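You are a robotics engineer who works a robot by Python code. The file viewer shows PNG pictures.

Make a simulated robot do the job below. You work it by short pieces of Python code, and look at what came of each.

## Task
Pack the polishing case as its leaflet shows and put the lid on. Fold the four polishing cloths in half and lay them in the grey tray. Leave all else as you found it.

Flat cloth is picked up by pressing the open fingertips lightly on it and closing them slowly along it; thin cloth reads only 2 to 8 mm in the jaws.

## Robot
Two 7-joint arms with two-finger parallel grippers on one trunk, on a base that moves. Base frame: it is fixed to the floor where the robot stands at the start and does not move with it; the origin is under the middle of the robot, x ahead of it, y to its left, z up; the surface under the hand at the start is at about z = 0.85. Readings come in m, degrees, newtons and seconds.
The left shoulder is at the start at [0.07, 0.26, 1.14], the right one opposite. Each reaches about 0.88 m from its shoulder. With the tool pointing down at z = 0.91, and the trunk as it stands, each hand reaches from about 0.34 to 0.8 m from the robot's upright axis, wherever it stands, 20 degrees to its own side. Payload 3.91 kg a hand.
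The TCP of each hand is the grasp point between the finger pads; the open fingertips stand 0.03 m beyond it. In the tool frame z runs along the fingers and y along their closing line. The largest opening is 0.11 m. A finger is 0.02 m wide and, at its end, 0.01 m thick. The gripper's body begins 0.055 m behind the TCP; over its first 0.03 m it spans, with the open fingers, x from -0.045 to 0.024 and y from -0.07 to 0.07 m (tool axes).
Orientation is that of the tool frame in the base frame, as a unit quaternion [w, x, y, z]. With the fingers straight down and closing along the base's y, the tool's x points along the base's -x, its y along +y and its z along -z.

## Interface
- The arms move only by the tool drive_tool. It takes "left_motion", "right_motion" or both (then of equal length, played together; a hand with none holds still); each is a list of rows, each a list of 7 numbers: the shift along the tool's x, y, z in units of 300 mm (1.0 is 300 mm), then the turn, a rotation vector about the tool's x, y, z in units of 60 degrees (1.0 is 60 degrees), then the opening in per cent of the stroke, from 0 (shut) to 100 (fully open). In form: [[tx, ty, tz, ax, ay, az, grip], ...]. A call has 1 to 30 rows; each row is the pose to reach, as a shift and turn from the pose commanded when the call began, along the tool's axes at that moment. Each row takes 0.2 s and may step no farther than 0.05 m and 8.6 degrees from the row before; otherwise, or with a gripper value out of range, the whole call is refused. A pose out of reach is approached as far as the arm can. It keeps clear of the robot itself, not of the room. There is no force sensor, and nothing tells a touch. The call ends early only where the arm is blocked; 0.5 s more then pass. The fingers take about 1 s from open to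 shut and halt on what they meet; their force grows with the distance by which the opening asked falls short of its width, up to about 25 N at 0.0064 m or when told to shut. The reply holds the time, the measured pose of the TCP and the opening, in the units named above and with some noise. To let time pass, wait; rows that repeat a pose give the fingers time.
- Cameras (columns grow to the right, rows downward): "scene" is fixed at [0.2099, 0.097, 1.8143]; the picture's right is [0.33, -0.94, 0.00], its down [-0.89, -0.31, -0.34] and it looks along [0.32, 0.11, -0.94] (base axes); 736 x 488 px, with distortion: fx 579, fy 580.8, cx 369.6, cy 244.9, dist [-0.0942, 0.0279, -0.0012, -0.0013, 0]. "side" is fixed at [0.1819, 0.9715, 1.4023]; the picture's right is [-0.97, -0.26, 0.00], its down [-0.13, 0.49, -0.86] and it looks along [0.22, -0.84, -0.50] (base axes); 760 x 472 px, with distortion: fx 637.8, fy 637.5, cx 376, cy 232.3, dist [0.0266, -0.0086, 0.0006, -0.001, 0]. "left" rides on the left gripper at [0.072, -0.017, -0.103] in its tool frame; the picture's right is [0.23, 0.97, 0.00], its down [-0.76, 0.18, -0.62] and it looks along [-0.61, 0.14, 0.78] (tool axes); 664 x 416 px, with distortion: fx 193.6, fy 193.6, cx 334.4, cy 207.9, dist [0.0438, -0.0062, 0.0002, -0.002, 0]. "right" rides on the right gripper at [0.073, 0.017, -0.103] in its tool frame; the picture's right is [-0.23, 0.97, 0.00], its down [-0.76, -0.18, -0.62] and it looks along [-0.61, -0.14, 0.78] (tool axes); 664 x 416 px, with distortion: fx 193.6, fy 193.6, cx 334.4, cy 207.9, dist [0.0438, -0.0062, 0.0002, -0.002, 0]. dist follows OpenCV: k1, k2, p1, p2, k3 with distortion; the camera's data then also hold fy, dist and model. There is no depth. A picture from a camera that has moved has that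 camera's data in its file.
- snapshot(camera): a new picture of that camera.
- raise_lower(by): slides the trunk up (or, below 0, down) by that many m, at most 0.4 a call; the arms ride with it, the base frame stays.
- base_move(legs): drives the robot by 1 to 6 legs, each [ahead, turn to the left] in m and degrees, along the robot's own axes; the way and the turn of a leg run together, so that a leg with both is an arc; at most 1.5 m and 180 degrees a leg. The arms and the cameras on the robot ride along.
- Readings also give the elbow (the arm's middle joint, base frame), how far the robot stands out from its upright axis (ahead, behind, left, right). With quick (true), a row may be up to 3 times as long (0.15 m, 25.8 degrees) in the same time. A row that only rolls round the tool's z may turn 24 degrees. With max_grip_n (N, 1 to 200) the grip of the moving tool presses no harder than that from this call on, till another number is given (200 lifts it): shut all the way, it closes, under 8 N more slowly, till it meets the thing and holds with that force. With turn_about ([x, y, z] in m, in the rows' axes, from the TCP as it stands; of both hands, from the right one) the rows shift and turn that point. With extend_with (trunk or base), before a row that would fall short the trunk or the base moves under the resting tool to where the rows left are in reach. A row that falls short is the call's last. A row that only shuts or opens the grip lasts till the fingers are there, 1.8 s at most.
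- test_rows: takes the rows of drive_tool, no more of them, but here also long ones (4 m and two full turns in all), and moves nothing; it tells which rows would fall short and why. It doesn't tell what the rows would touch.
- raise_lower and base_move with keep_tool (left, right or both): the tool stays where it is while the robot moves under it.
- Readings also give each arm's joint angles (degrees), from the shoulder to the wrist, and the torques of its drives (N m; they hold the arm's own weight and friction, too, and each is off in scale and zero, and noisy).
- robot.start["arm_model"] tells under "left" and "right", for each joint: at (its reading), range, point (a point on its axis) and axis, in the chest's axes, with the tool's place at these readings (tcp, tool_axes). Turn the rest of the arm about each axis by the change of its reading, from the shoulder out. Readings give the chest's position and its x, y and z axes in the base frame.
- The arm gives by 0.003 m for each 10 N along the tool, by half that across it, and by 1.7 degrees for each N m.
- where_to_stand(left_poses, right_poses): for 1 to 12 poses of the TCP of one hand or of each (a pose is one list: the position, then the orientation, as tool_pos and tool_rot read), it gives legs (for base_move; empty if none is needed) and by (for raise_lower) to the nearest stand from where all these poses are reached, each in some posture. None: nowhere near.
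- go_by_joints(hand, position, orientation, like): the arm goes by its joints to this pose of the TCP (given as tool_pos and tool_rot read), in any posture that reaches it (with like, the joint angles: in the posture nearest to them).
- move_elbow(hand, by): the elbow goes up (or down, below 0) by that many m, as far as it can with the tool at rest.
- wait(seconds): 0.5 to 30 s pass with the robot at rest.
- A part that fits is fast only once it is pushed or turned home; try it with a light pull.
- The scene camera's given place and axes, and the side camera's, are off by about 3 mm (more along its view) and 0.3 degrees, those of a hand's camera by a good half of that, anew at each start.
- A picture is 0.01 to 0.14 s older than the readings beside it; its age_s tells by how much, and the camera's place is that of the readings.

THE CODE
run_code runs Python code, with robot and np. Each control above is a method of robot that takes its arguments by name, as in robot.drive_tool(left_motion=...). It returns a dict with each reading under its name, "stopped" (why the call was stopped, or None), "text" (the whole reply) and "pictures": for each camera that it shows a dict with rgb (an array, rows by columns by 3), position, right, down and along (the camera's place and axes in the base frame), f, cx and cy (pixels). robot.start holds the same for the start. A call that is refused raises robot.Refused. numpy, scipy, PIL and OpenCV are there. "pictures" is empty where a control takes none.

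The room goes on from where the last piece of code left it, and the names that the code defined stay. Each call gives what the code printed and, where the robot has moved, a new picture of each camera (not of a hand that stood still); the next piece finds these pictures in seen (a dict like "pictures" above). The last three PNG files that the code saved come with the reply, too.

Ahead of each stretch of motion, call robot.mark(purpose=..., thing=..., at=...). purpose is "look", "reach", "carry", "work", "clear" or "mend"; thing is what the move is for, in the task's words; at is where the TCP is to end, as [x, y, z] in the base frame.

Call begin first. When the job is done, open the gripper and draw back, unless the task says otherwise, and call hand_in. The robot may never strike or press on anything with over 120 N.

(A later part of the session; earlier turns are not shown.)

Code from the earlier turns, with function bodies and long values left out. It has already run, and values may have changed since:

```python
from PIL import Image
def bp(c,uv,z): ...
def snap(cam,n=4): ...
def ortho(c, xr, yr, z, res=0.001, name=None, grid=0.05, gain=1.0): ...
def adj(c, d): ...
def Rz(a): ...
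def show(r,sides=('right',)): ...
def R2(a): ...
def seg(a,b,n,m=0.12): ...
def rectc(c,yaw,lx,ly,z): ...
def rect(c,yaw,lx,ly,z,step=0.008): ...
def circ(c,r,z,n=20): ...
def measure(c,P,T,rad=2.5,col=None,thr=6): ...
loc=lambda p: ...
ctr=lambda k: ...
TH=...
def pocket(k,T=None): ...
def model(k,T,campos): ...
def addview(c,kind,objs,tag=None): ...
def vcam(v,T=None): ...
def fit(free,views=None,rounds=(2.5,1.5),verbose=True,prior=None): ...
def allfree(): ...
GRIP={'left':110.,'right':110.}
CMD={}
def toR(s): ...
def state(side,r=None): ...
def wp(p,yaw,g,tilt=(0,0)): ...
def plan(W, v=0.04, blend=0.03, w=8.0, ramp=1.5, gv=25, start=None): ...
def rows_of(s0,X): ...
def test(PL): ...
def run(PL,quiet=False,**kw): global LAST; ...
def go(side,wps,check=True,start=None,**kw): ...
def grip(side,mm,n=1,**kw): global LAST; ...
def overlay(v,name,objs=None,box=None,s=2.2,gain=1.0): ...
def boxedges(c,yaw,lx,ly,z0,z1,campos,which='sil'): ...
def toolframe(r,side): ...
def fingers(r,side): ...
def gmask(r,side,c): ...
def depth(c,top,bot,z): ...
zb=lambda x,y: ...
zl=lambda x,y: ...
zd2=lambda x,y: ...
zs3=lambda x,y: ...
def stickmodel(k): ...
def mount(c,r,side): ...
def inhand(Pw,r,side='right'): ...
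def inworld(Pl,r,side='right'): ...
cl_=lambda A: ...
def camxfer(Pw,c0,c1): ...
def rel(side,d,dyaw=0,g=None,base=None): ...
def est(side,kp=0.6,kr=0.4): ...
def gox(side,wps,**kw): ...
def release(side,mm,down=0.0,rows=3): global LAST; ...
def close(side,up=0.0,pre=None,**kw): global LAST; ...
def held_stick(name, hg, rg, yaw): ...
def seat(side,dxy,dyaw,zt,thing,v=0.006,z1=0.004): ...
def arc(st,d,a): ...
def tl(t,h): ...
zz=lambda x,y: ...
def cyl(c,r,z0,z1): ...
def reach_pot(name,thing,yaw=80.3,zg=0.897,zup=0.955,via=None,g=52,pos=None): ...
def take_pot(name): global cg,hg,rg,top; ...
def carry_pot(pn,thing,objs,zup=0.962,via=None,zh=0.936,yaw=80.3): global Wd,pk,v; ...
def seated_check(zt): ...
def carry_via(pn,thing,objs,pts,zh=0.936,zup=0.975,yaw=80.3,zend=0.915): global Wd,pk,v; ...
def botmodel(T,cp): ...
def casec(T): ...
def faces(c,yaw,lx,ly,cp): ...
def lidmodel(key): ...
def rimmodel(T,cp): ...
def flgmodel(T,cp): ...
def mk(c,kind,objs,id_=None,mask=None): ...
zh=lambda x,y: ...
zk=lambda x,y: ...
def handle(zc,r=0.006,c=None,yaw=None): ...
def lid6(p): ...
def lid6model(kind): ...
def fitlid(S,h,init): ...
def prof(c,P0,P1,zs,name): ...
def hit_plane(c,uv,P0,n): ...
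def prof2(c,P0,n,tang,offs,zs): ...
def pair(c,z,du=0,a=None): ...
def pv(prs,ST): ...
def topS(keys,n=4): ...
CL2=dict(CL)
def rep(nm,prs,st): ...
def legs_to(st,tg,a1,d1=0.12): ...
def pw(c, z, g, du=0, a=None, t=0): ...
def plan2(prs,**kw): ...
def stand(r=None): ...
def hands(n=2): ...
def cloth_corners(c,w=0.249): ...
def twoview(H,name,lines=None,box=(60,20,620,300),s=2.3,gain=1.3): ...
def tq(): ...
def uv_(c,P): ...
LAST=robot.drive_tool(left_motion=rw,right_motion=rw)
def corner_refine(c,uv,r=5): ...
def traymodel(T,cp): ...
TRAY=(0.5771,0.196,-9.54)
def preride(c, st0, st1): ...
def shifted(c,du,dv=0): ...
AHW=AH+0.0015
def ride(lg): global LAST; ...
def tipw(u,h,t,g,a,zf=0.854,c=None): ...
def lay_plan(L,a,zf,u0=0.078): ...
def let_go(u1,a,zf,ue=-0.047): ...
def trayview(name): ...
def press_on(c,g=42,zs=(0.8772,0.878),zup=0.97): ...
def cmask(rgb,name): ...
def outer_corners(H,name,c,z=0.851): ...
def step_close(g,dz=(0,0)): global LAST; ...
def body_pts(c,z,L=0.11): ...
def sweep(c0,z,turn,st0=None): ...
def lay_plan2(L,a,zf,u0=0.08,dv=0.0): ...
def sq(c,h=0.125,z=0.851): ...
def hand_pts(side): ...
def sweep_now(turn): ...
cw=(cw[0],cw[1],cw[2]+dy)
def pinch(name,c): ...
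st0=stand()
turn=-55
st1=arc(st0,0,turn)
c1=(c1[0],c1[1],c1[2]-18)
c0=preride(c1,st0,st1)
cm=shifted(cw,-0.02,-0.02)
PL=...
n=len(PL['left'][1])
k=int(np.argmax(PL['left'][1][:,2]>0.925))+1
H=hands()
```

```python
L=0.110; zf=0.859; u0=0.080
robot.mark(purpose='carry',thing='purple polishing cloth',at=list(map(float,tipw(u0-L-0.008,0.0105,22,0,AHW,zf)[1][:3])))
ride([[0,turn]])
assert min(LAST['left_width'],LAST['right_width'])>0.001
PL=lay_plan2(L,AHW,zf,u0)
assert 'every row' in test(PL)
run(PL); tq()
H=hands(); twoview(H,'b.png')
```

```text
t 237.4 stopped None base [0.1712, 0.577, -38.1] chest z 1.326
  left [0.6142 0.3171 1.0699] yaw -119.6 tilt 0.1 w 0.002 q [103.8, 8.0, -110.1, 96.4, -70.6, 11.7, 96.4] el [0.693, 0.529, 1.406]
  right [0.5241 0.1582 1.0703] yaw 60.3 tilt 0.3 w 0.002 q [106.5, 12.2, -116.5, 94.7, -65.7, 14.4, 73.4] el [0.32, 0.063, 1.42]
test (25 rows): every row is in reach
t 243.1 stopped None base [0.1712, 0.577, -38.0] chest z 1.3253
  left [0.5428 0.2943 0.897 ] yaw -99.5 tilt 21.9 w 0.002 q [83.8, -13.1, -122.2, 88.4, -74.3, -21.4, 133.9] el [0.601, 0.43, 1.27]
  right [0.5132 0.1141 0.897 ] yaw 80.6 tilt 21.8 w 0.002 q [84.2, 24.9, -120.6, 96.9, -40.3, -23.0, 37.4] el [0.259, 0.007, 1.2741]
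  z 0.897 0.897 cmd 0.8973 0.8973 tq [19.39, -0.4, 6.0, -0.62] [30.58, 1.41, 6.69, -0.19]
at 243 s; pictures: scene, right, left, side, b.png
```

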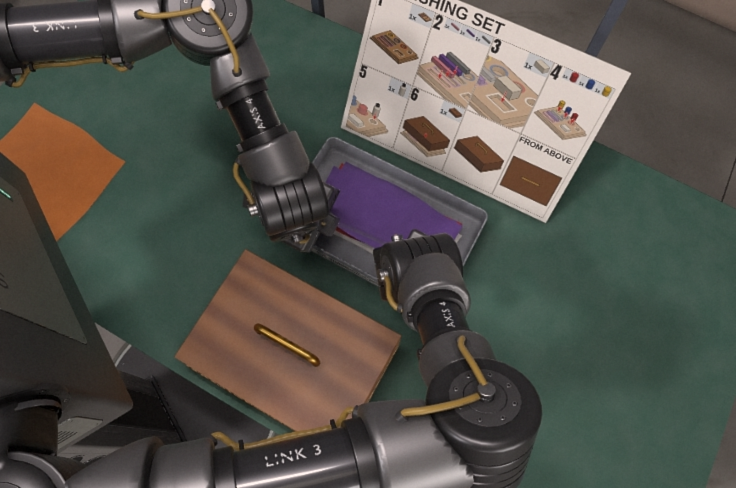

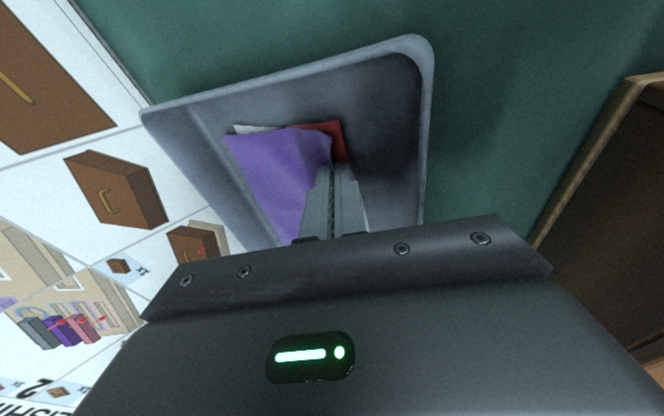

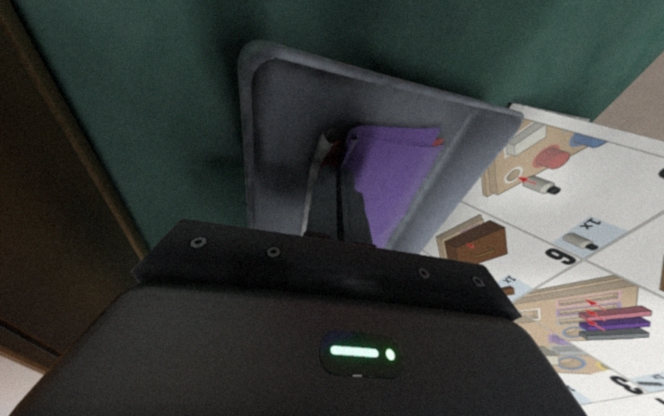

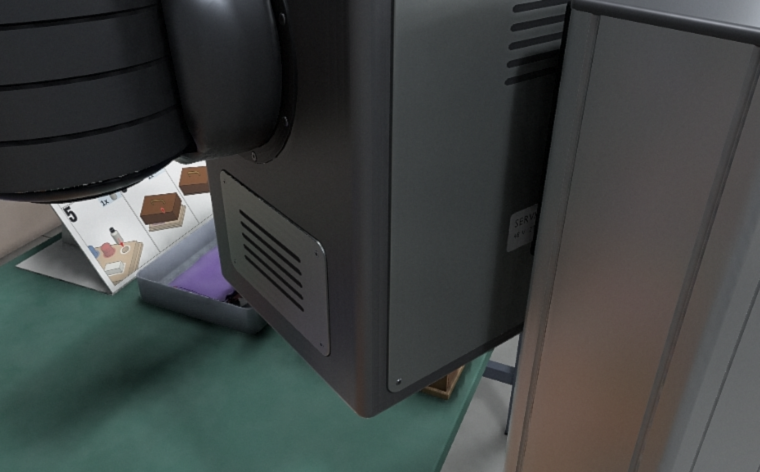

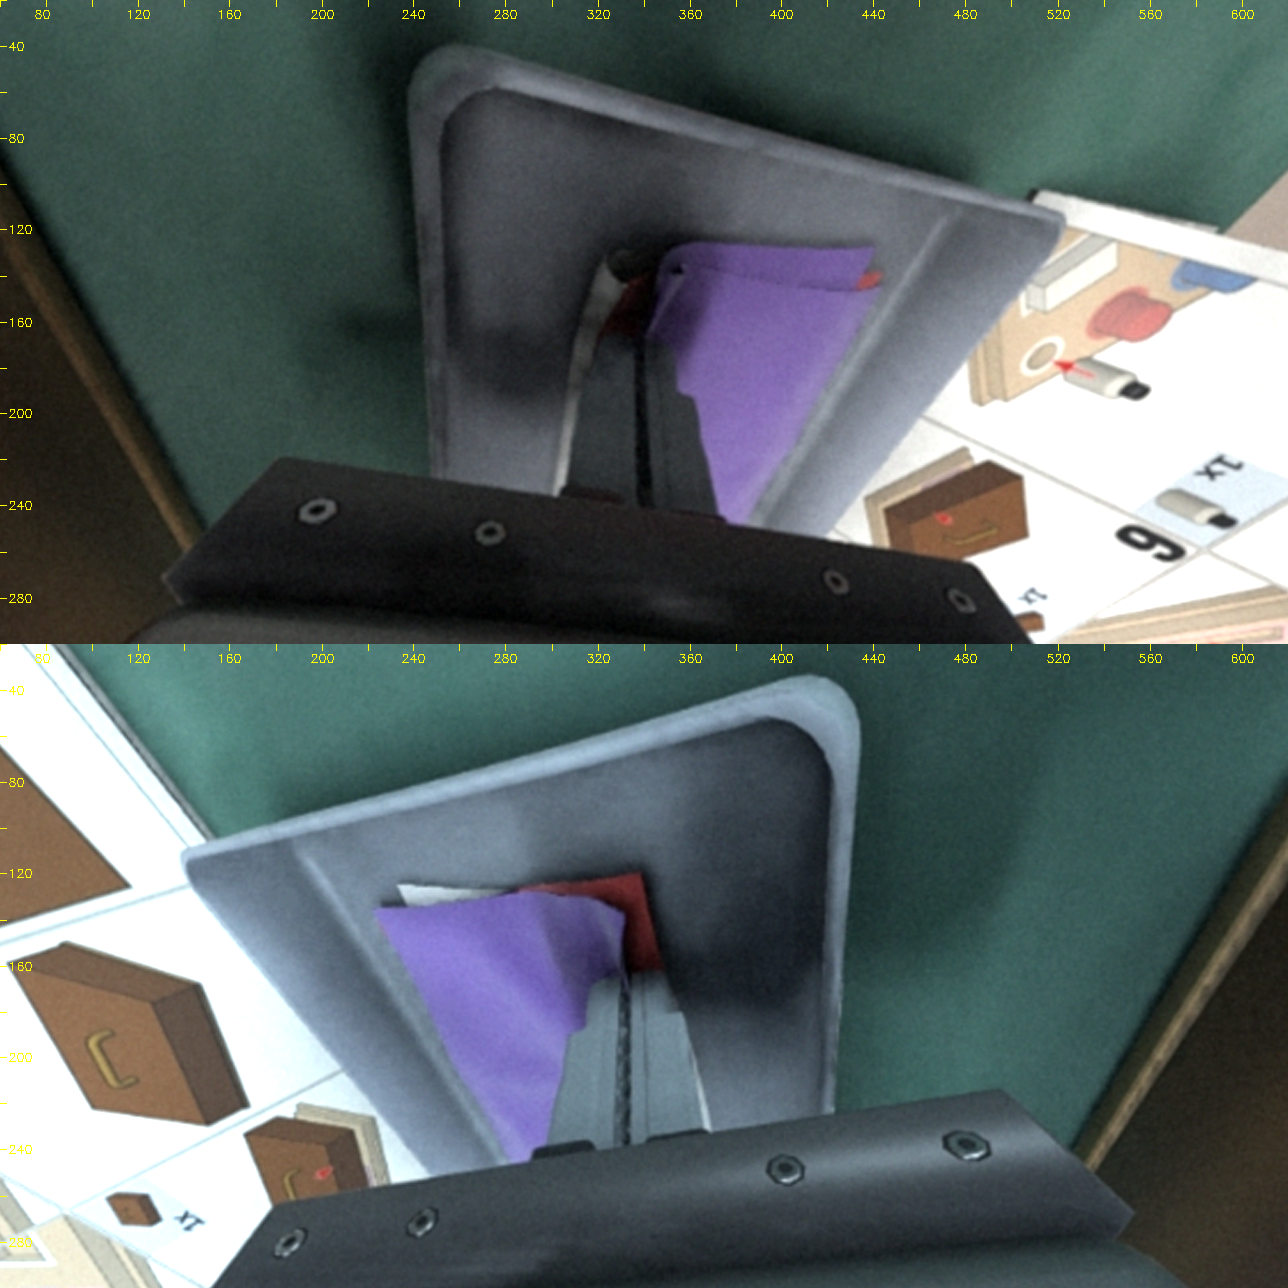

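```python
H=hands(4)
print(uv_(TRAY,bp(H['left'],np.array([[440,128],[434,147.],[444,139]]),0.859)))
print(uv_(TRAY,bp(H['right'],np.array([[223,135.]]),0.859)))
scn=adj(snap('scene',4),TH['c_scene'])
ims=[ortho(c,(0.50,0.70),(0.03,0.36),0.859,0.0004,None,grid=0,gain=g) for c,g in ((H['left'],1.5),(H['right'],1.2),(scn,1.7))]
Image.fromarray(np.vstack(ims)).save('a.png')
```

```text
[[0.0547 0.1333]
 [0.0605 0.1167]
 [0.0672 0.1247]]
[[ 0.0669 -0.1278]]
at 243 s; pictures: a.png
```

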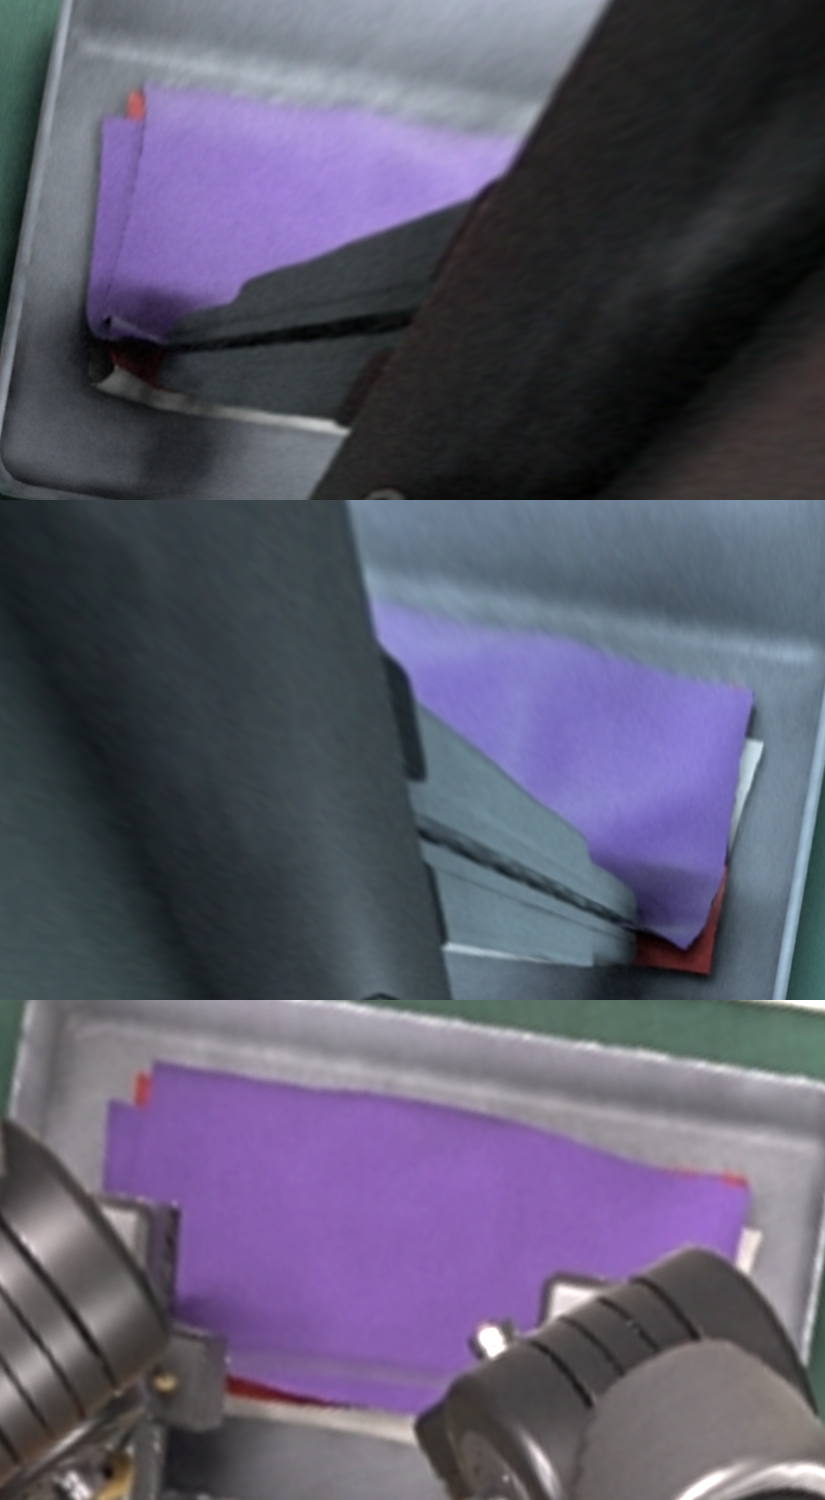

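```python
PL=let_go(u0-L-0.008,AHW,zf,ue=-0.053)
robot.mark(purpose='clear',thing='purple polishing cloth',at=list(map(float,PL['right'][1][-1,:3])))
assert 'every row' in test(PL)
run(PL)
H,scn=trayview('a.png'); twoview(H,'b.png')
```

```text
test (10 rows): every row is in reach
t 246.1 stopped None base [0.1712, 0.577, -38.0] chest z 1.326
  left [0.5632 0.3113 1.019 ] yaw -99.7 tilt 0.2 w 0.0442 q [97.9, 3.2, -110.7, 98.9, -68.6, 4.7, 123.5] el [0.679, 0.501, 1.367]
  right [0.526  0.0915 1.0191] yaw 80.3 tilt 0.2 w 0.0444 q [100.1, 15.4, -119.4, 84.0, -64.3, 12.2, 40.4] el [0.31, 0.043, 1.376]
at 246 s; pictures: scene, right, left, side, a.png, b.png
```

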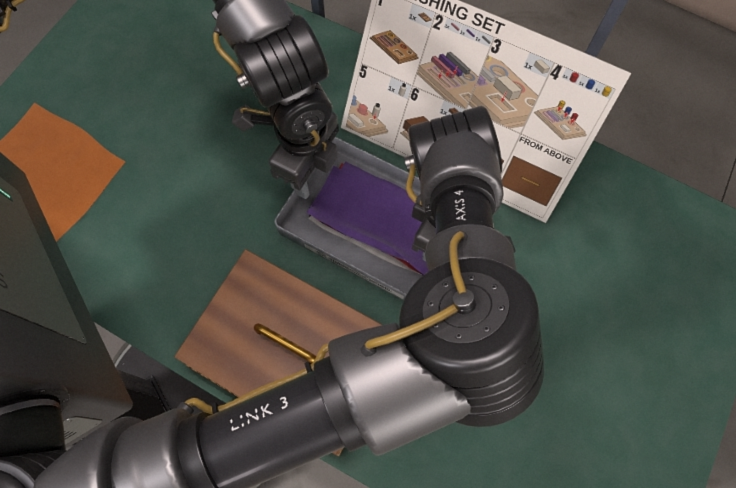

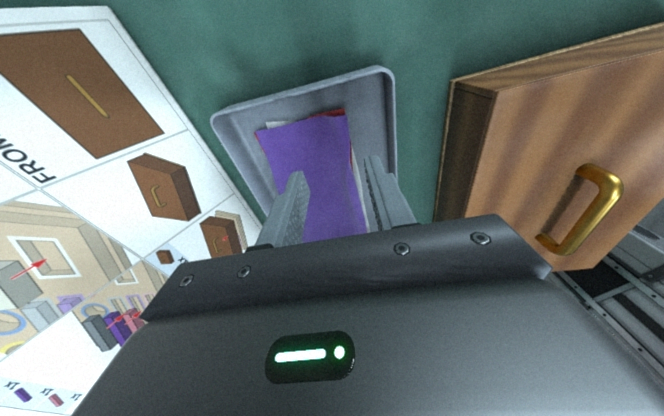

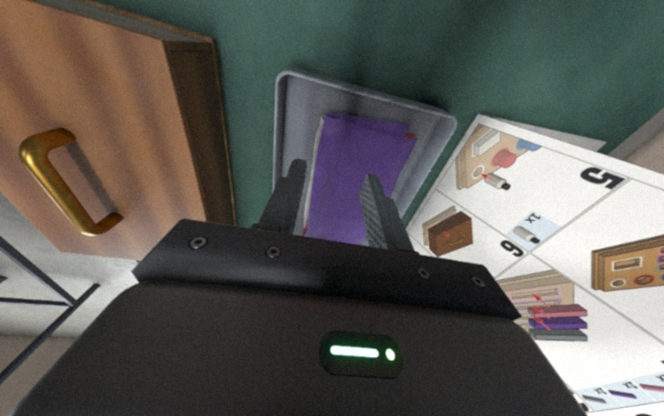

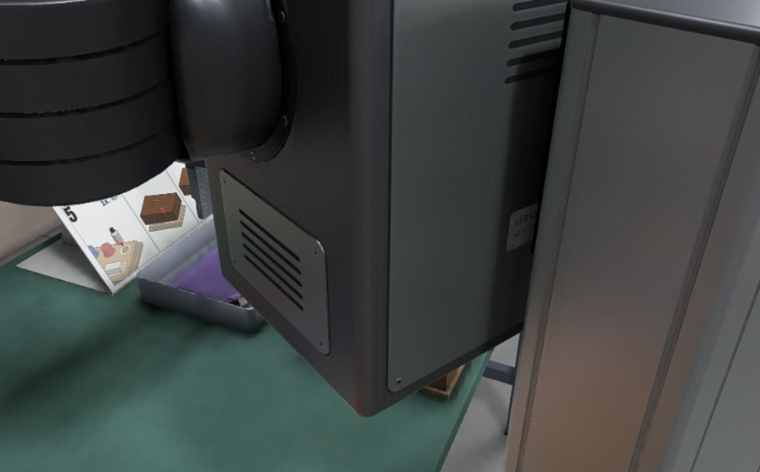

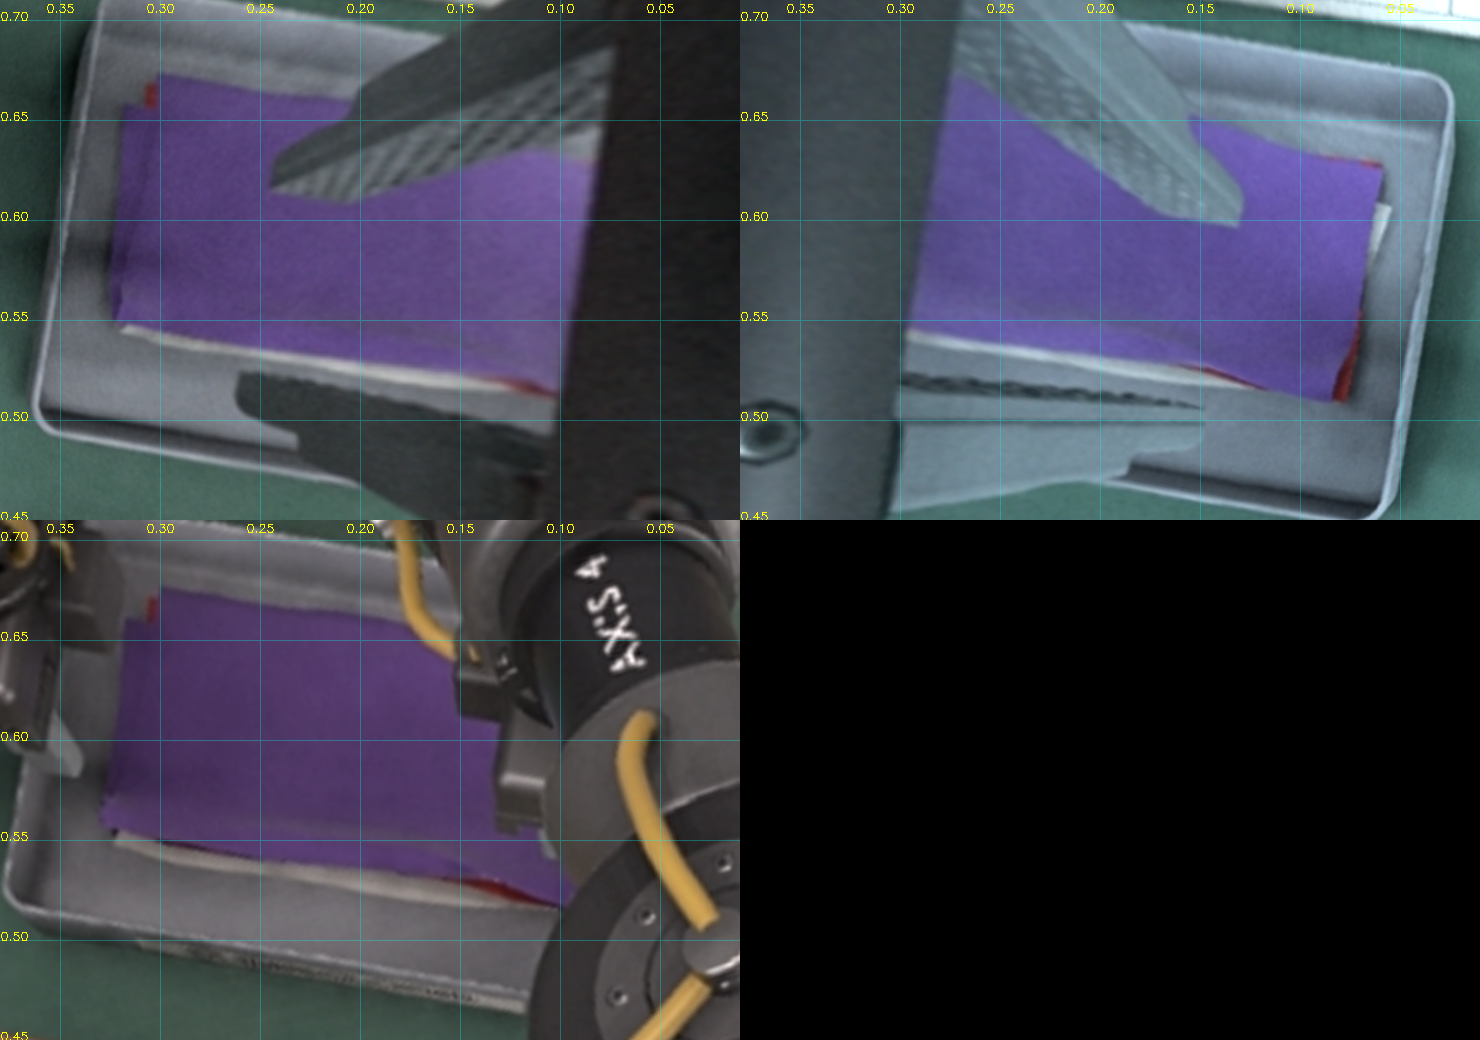

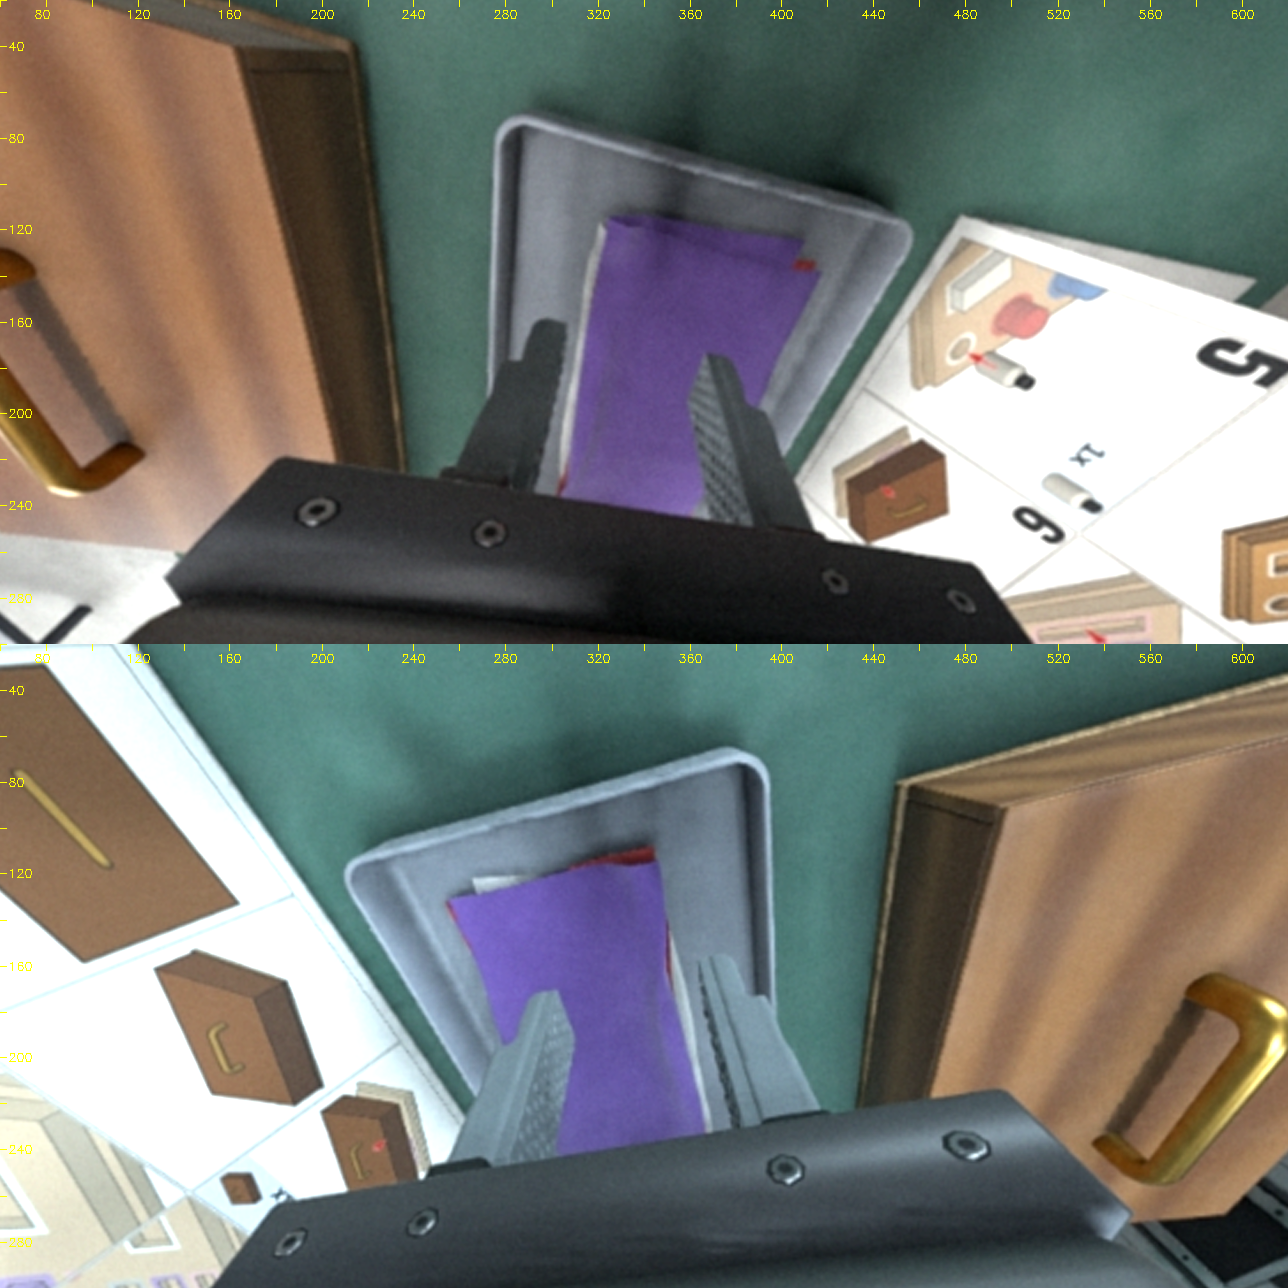

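```python
cl=sweep_now(84); print(cl); assert cl.min()>0.025
cw=CL2['orange']
robot.mark(purpose='reach',thing='orange polishing cloth',at=list(map(float,pw(cw,0.88,0)[1][:3])))
ride([[0,84]])
H=hands(3)
twoview(H,'b.png',lines=[sq(cw)],box=(20,0,644,280),s=2)
a=pw(cw,0.97,42); m=pw(cw,0.878,42)
test(plan2([a,m],v=[0.04,0.025],blend=[0.035,0],w=7))
```

```text
[0.188 0.156 0.122 0.092 0.068 0.05  0.044 0.076 0.114 0.168 0.232 0.299 0.367 0.434 0.5  ]
t 250.6 stopped None base [0.1698, 0.5786, 45.7] chest z 1.326
  left [0.4782 0.9374 1.0192] yaw -16.0 tilt 0.3 w 0.0442 q [97.9, 3.4, -110.6, 99.0, -68.7, 4.6, 123.5] el [0.3029, 1.074, 1.367]
  right [0.6933 0.8763 1.0195] yaw 164.1 tilt 0.2 w 0.0444 q [100.1, 15.5, -119.3, 84.1, -64.4, 12.2, 40.4] el [0.718, 0.656, 1.3759]
test (10 rows): every row is in reach
at 251 s; pictures: scene, right, left, side, b.png
```

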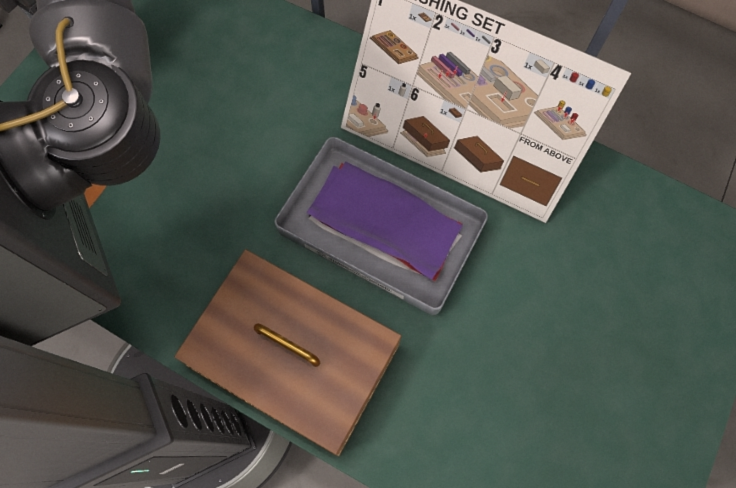

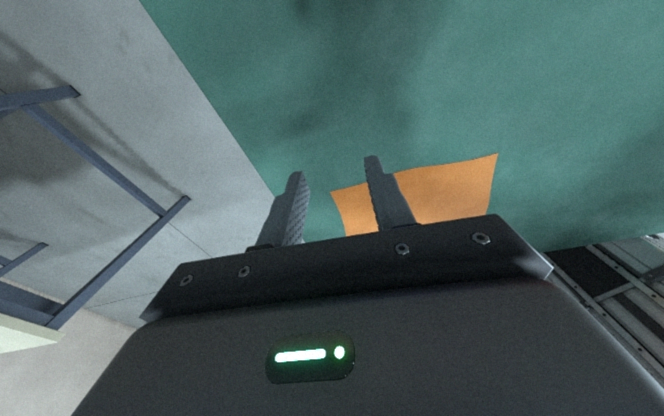

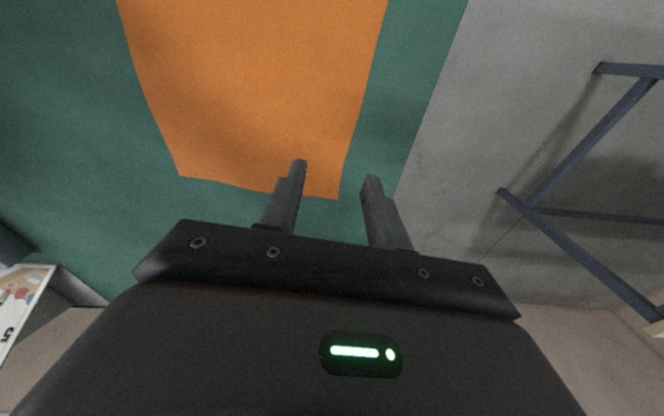

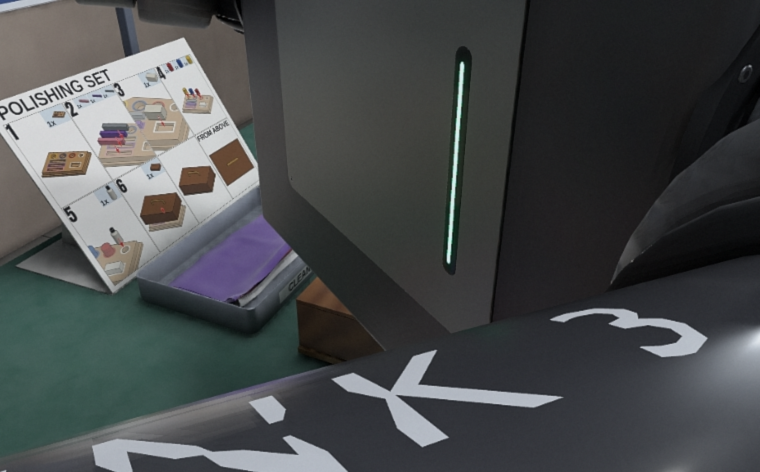

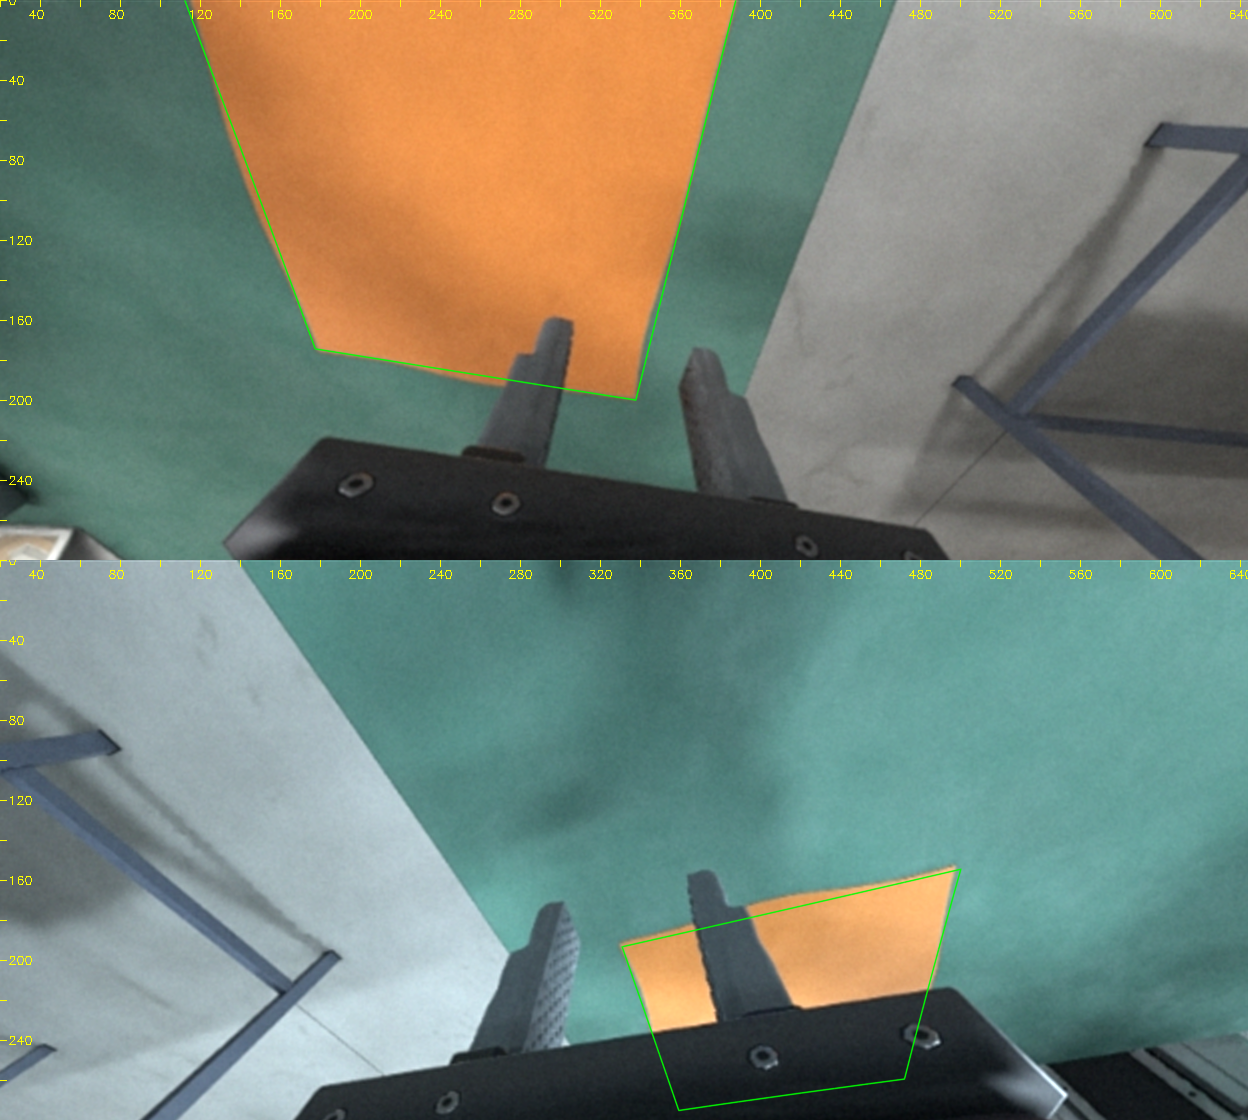

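```python
P=np.vstack([bp(H['left'],np.array([[178,175.5],[337,199.5]]),0.851),bp(H['right'],np.array([[330,191],[498,152.5]]),0.851)])
print(uv_(cw,P))
press_on(cw,g=42,zs=(0.8765,0.8775))
H=hands(); o0=outer_corners(H,'orange',cw); twoview(H,'b.png')
print(LAST['left_tool_rot'],LAST['right_tool_rot'],state('left'),state('right'))
```

```text
[[-0.1248 -0.1273]
 [ 0.1238 -0.1246]
 [ 0.1251 -0.1295]
 [-0.1215 -0.1289]]
test (12 rows): every row is in reach
t 253.8 stopped None base [0.1698, 0.5786, 45.7] chest z 1.3262
  left [0.3627 0.8653 0.8808] yaw -13.7 tilt 0.2 w 0.0422 q [79.8, 3.2, -120.1, 113.8, -65.2, -21.4, 139.3] el [0.298, 1.07, 1.244]
  right [0.5371 0.8229 0.8811] yaw 166.3 tilt 0.4 w 0.0416 q [83.8, 8.2, -121.3, 100.6, -59.4, -11.9, 60.2] el [0.688, 0.693, 1.269]
  z 0.8808 0.8811 cmd 0.8765 0.8775 tq [14.28, -0.05, 4.39, 0.78] [24.06, -0.38, 3.25, 0.82]
   left near 120.3 (v 123.1) far 123.5 (v 124.4) w 42.2   right near 118.0 (v -127.6) far 118.0 (v -127.2) w 41.6
[0.002, 0.119, 0.993, 0.0] [-0.001, 0.993, -0.119, 0.003] [  0.3627   0.8653   0.8808 -13.6673  -0.0273  -0.2275  42.    ] [  0.5371   0.8229   0.8811 166.3327   0.0729  -0.3549  42.    ]
at 254 s; pictures: scene, right, left, side, b.png
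```

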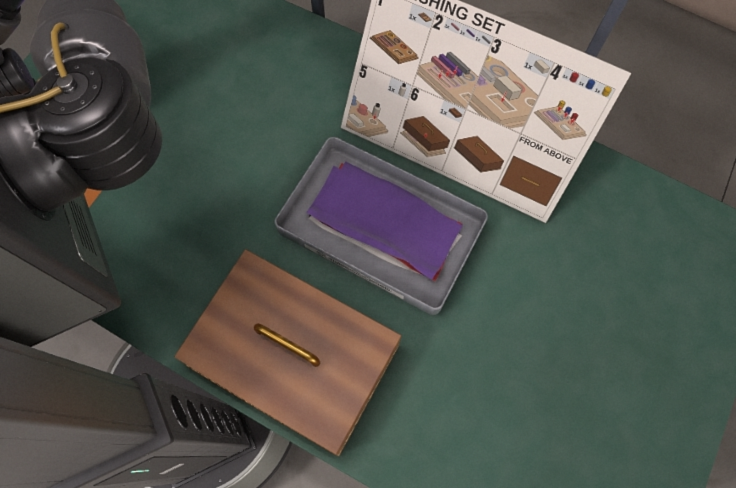

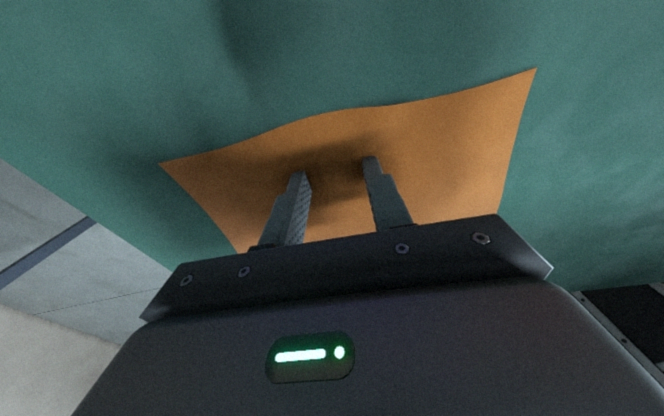

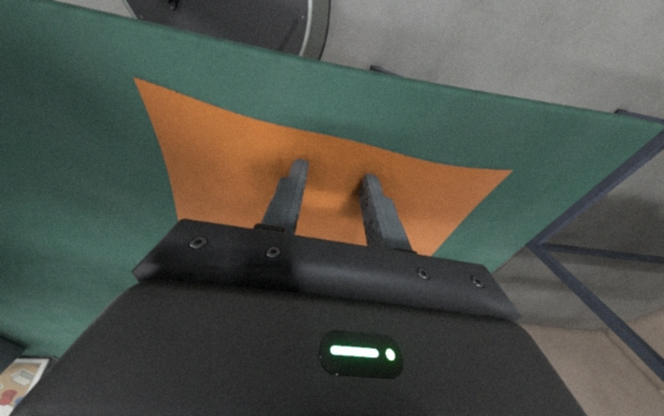

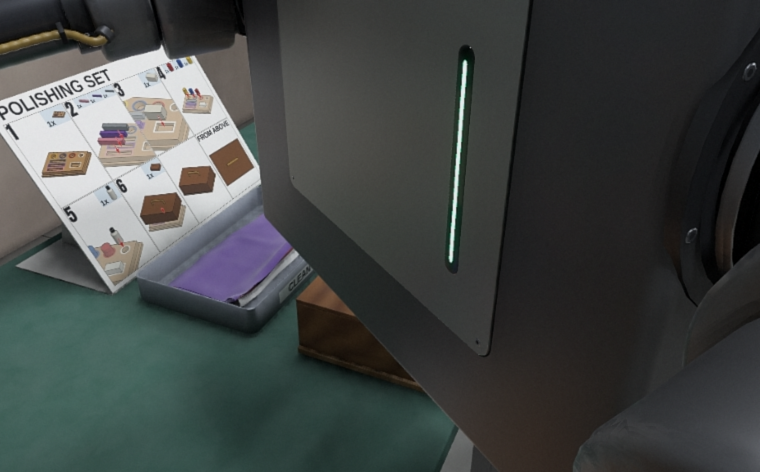

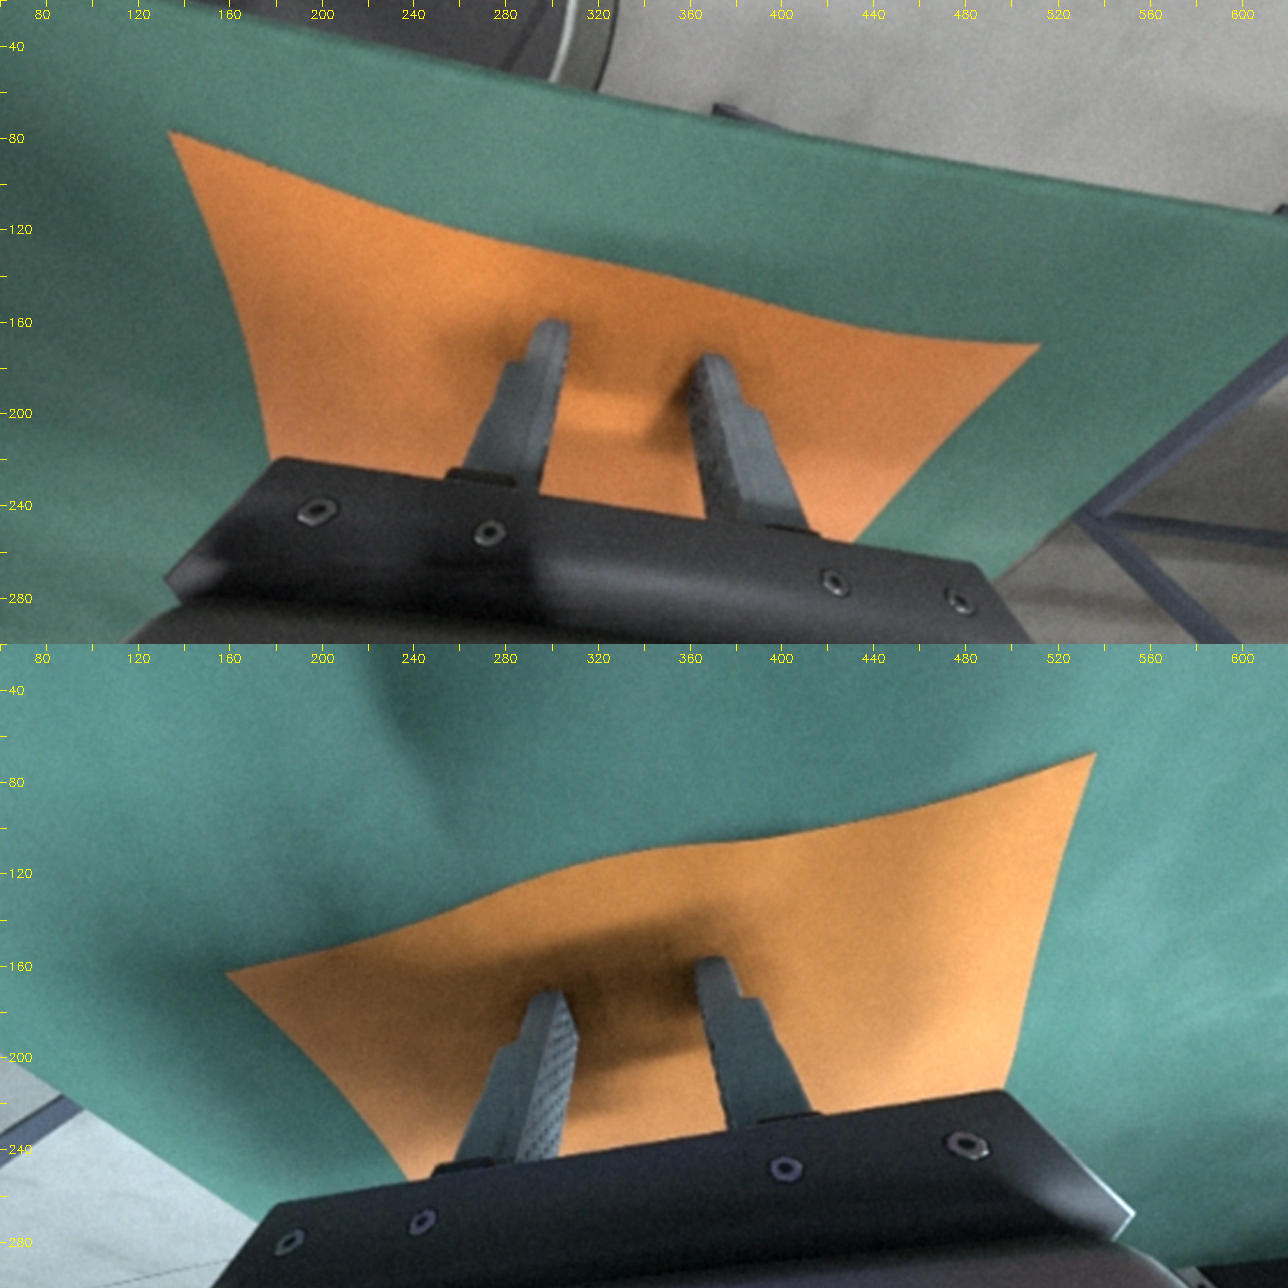

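```python
def skew(o,c): return {s:(o[s][0,0]+o[s][1,0])/2-uv_(c,LAST[s+'_tool_pos'])[0] for s in o}
robot.mark(purpose='work',thing='orange polishing cloth',at=list(map(float,pw(cw,0.88,0)[1][:3])))
lean={'left':0.,'right':0.}; step={'left':0.,'right':0.}
for g in (34,26,18,9,0):
    LAST=robot.drive_tool(**{s+'_motion':[[0,0,0,step[s]*(1 if s=='left' else -1)/60,0,0,g/1.1]] for s in step})
    for s in step: GRIP[s]=g; CMD[s][6]=g; lean[s]+=step[s]; step[s]=0.
    if g in (34,26,18,0):
        H=hands(1); o=outer_corners(H,'orange',cw); sk=skew(o,cw); print(g,{s:round(1e3*v,1) for s,v in sk.items()},lean)
        for s in sk:
            want=float(np.clip(0.3*np.sign(sk[s])*(abs(sk[s])>0.003)+(lean[s] if abs(sk[s])>0.003 else 0),-0.5,0.5))
            step[s]=want-lean[s]
tq(); twoview(H,'b.png'); show(LAST,('left','right'))
```

```text
left near 112.6 (v 125.4) far 114.4 (v 126.9) w 32.6   right near 116.9 (v -125.7) far 116.8 (v -124.8) w 33.7
34 {'left': np.float64(0.9), 'right': np.float64(-0.0)} {'left': 0.0, 'right': 0.0}
   left near 111.7 (v 125.0) far 114.2 (v 125.9) w 27.7   right near 115.9 (v -126.1) far 112.5 (v -125.1) w 26.4
26 {'left': np.float64(1.3), 'right': np.float64(-1.7)} {'left': 0.0, 'right': 0.0}
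   left near 108.7 (v 123.9) far 112.8 (v 124.9) w 18.9   right near 111.5 (v -126.6) far 108.7 (v -126.0) w 18.0
18 {'left': np.float64(2.1), 'right': np.float64(-1.4)} {'left': 0.0, 'right': 0.0}
   left near 103.8 (v 124.9) far 107.4 (v 126.2) w 2.2   right near 106.0 (v -125.3) far 108.0 (v -125.1) w 2.0
0 {'left': np.float64(1.8), 'right': np.float64(1.0)} {'left': 0.0, 'right': 0.0}
  z 0.8808 0.8811 cmd 0.8765 0.8775 tq [13.66, -1.12, 3.99, 1.62] [26.71, 0.27, 5.0, -0.33]
t 263.9 stopped None base [0.1698, 0.5786, 45.7] chest z 1.3262
  left [0.3628 0.8649 0.8808] yaw -13.6 tilt 0.4 w 0.0022 q [79.8, 3.1, -120.1, 113.9, -65.3, -21.7, 139.5] el [0.298, 1.07, 1.244]
  right [0.5364 0.8217 0.8811] yaw 166.2 tilt 0.3 w 0.002 q [83.7, 8.3, -121.2, 100.7, -59.6, -11.8, 60.4] el [0.688, 0.693, 1.269]
at 264 s; pictures: scene, right, left, side, b.png
```

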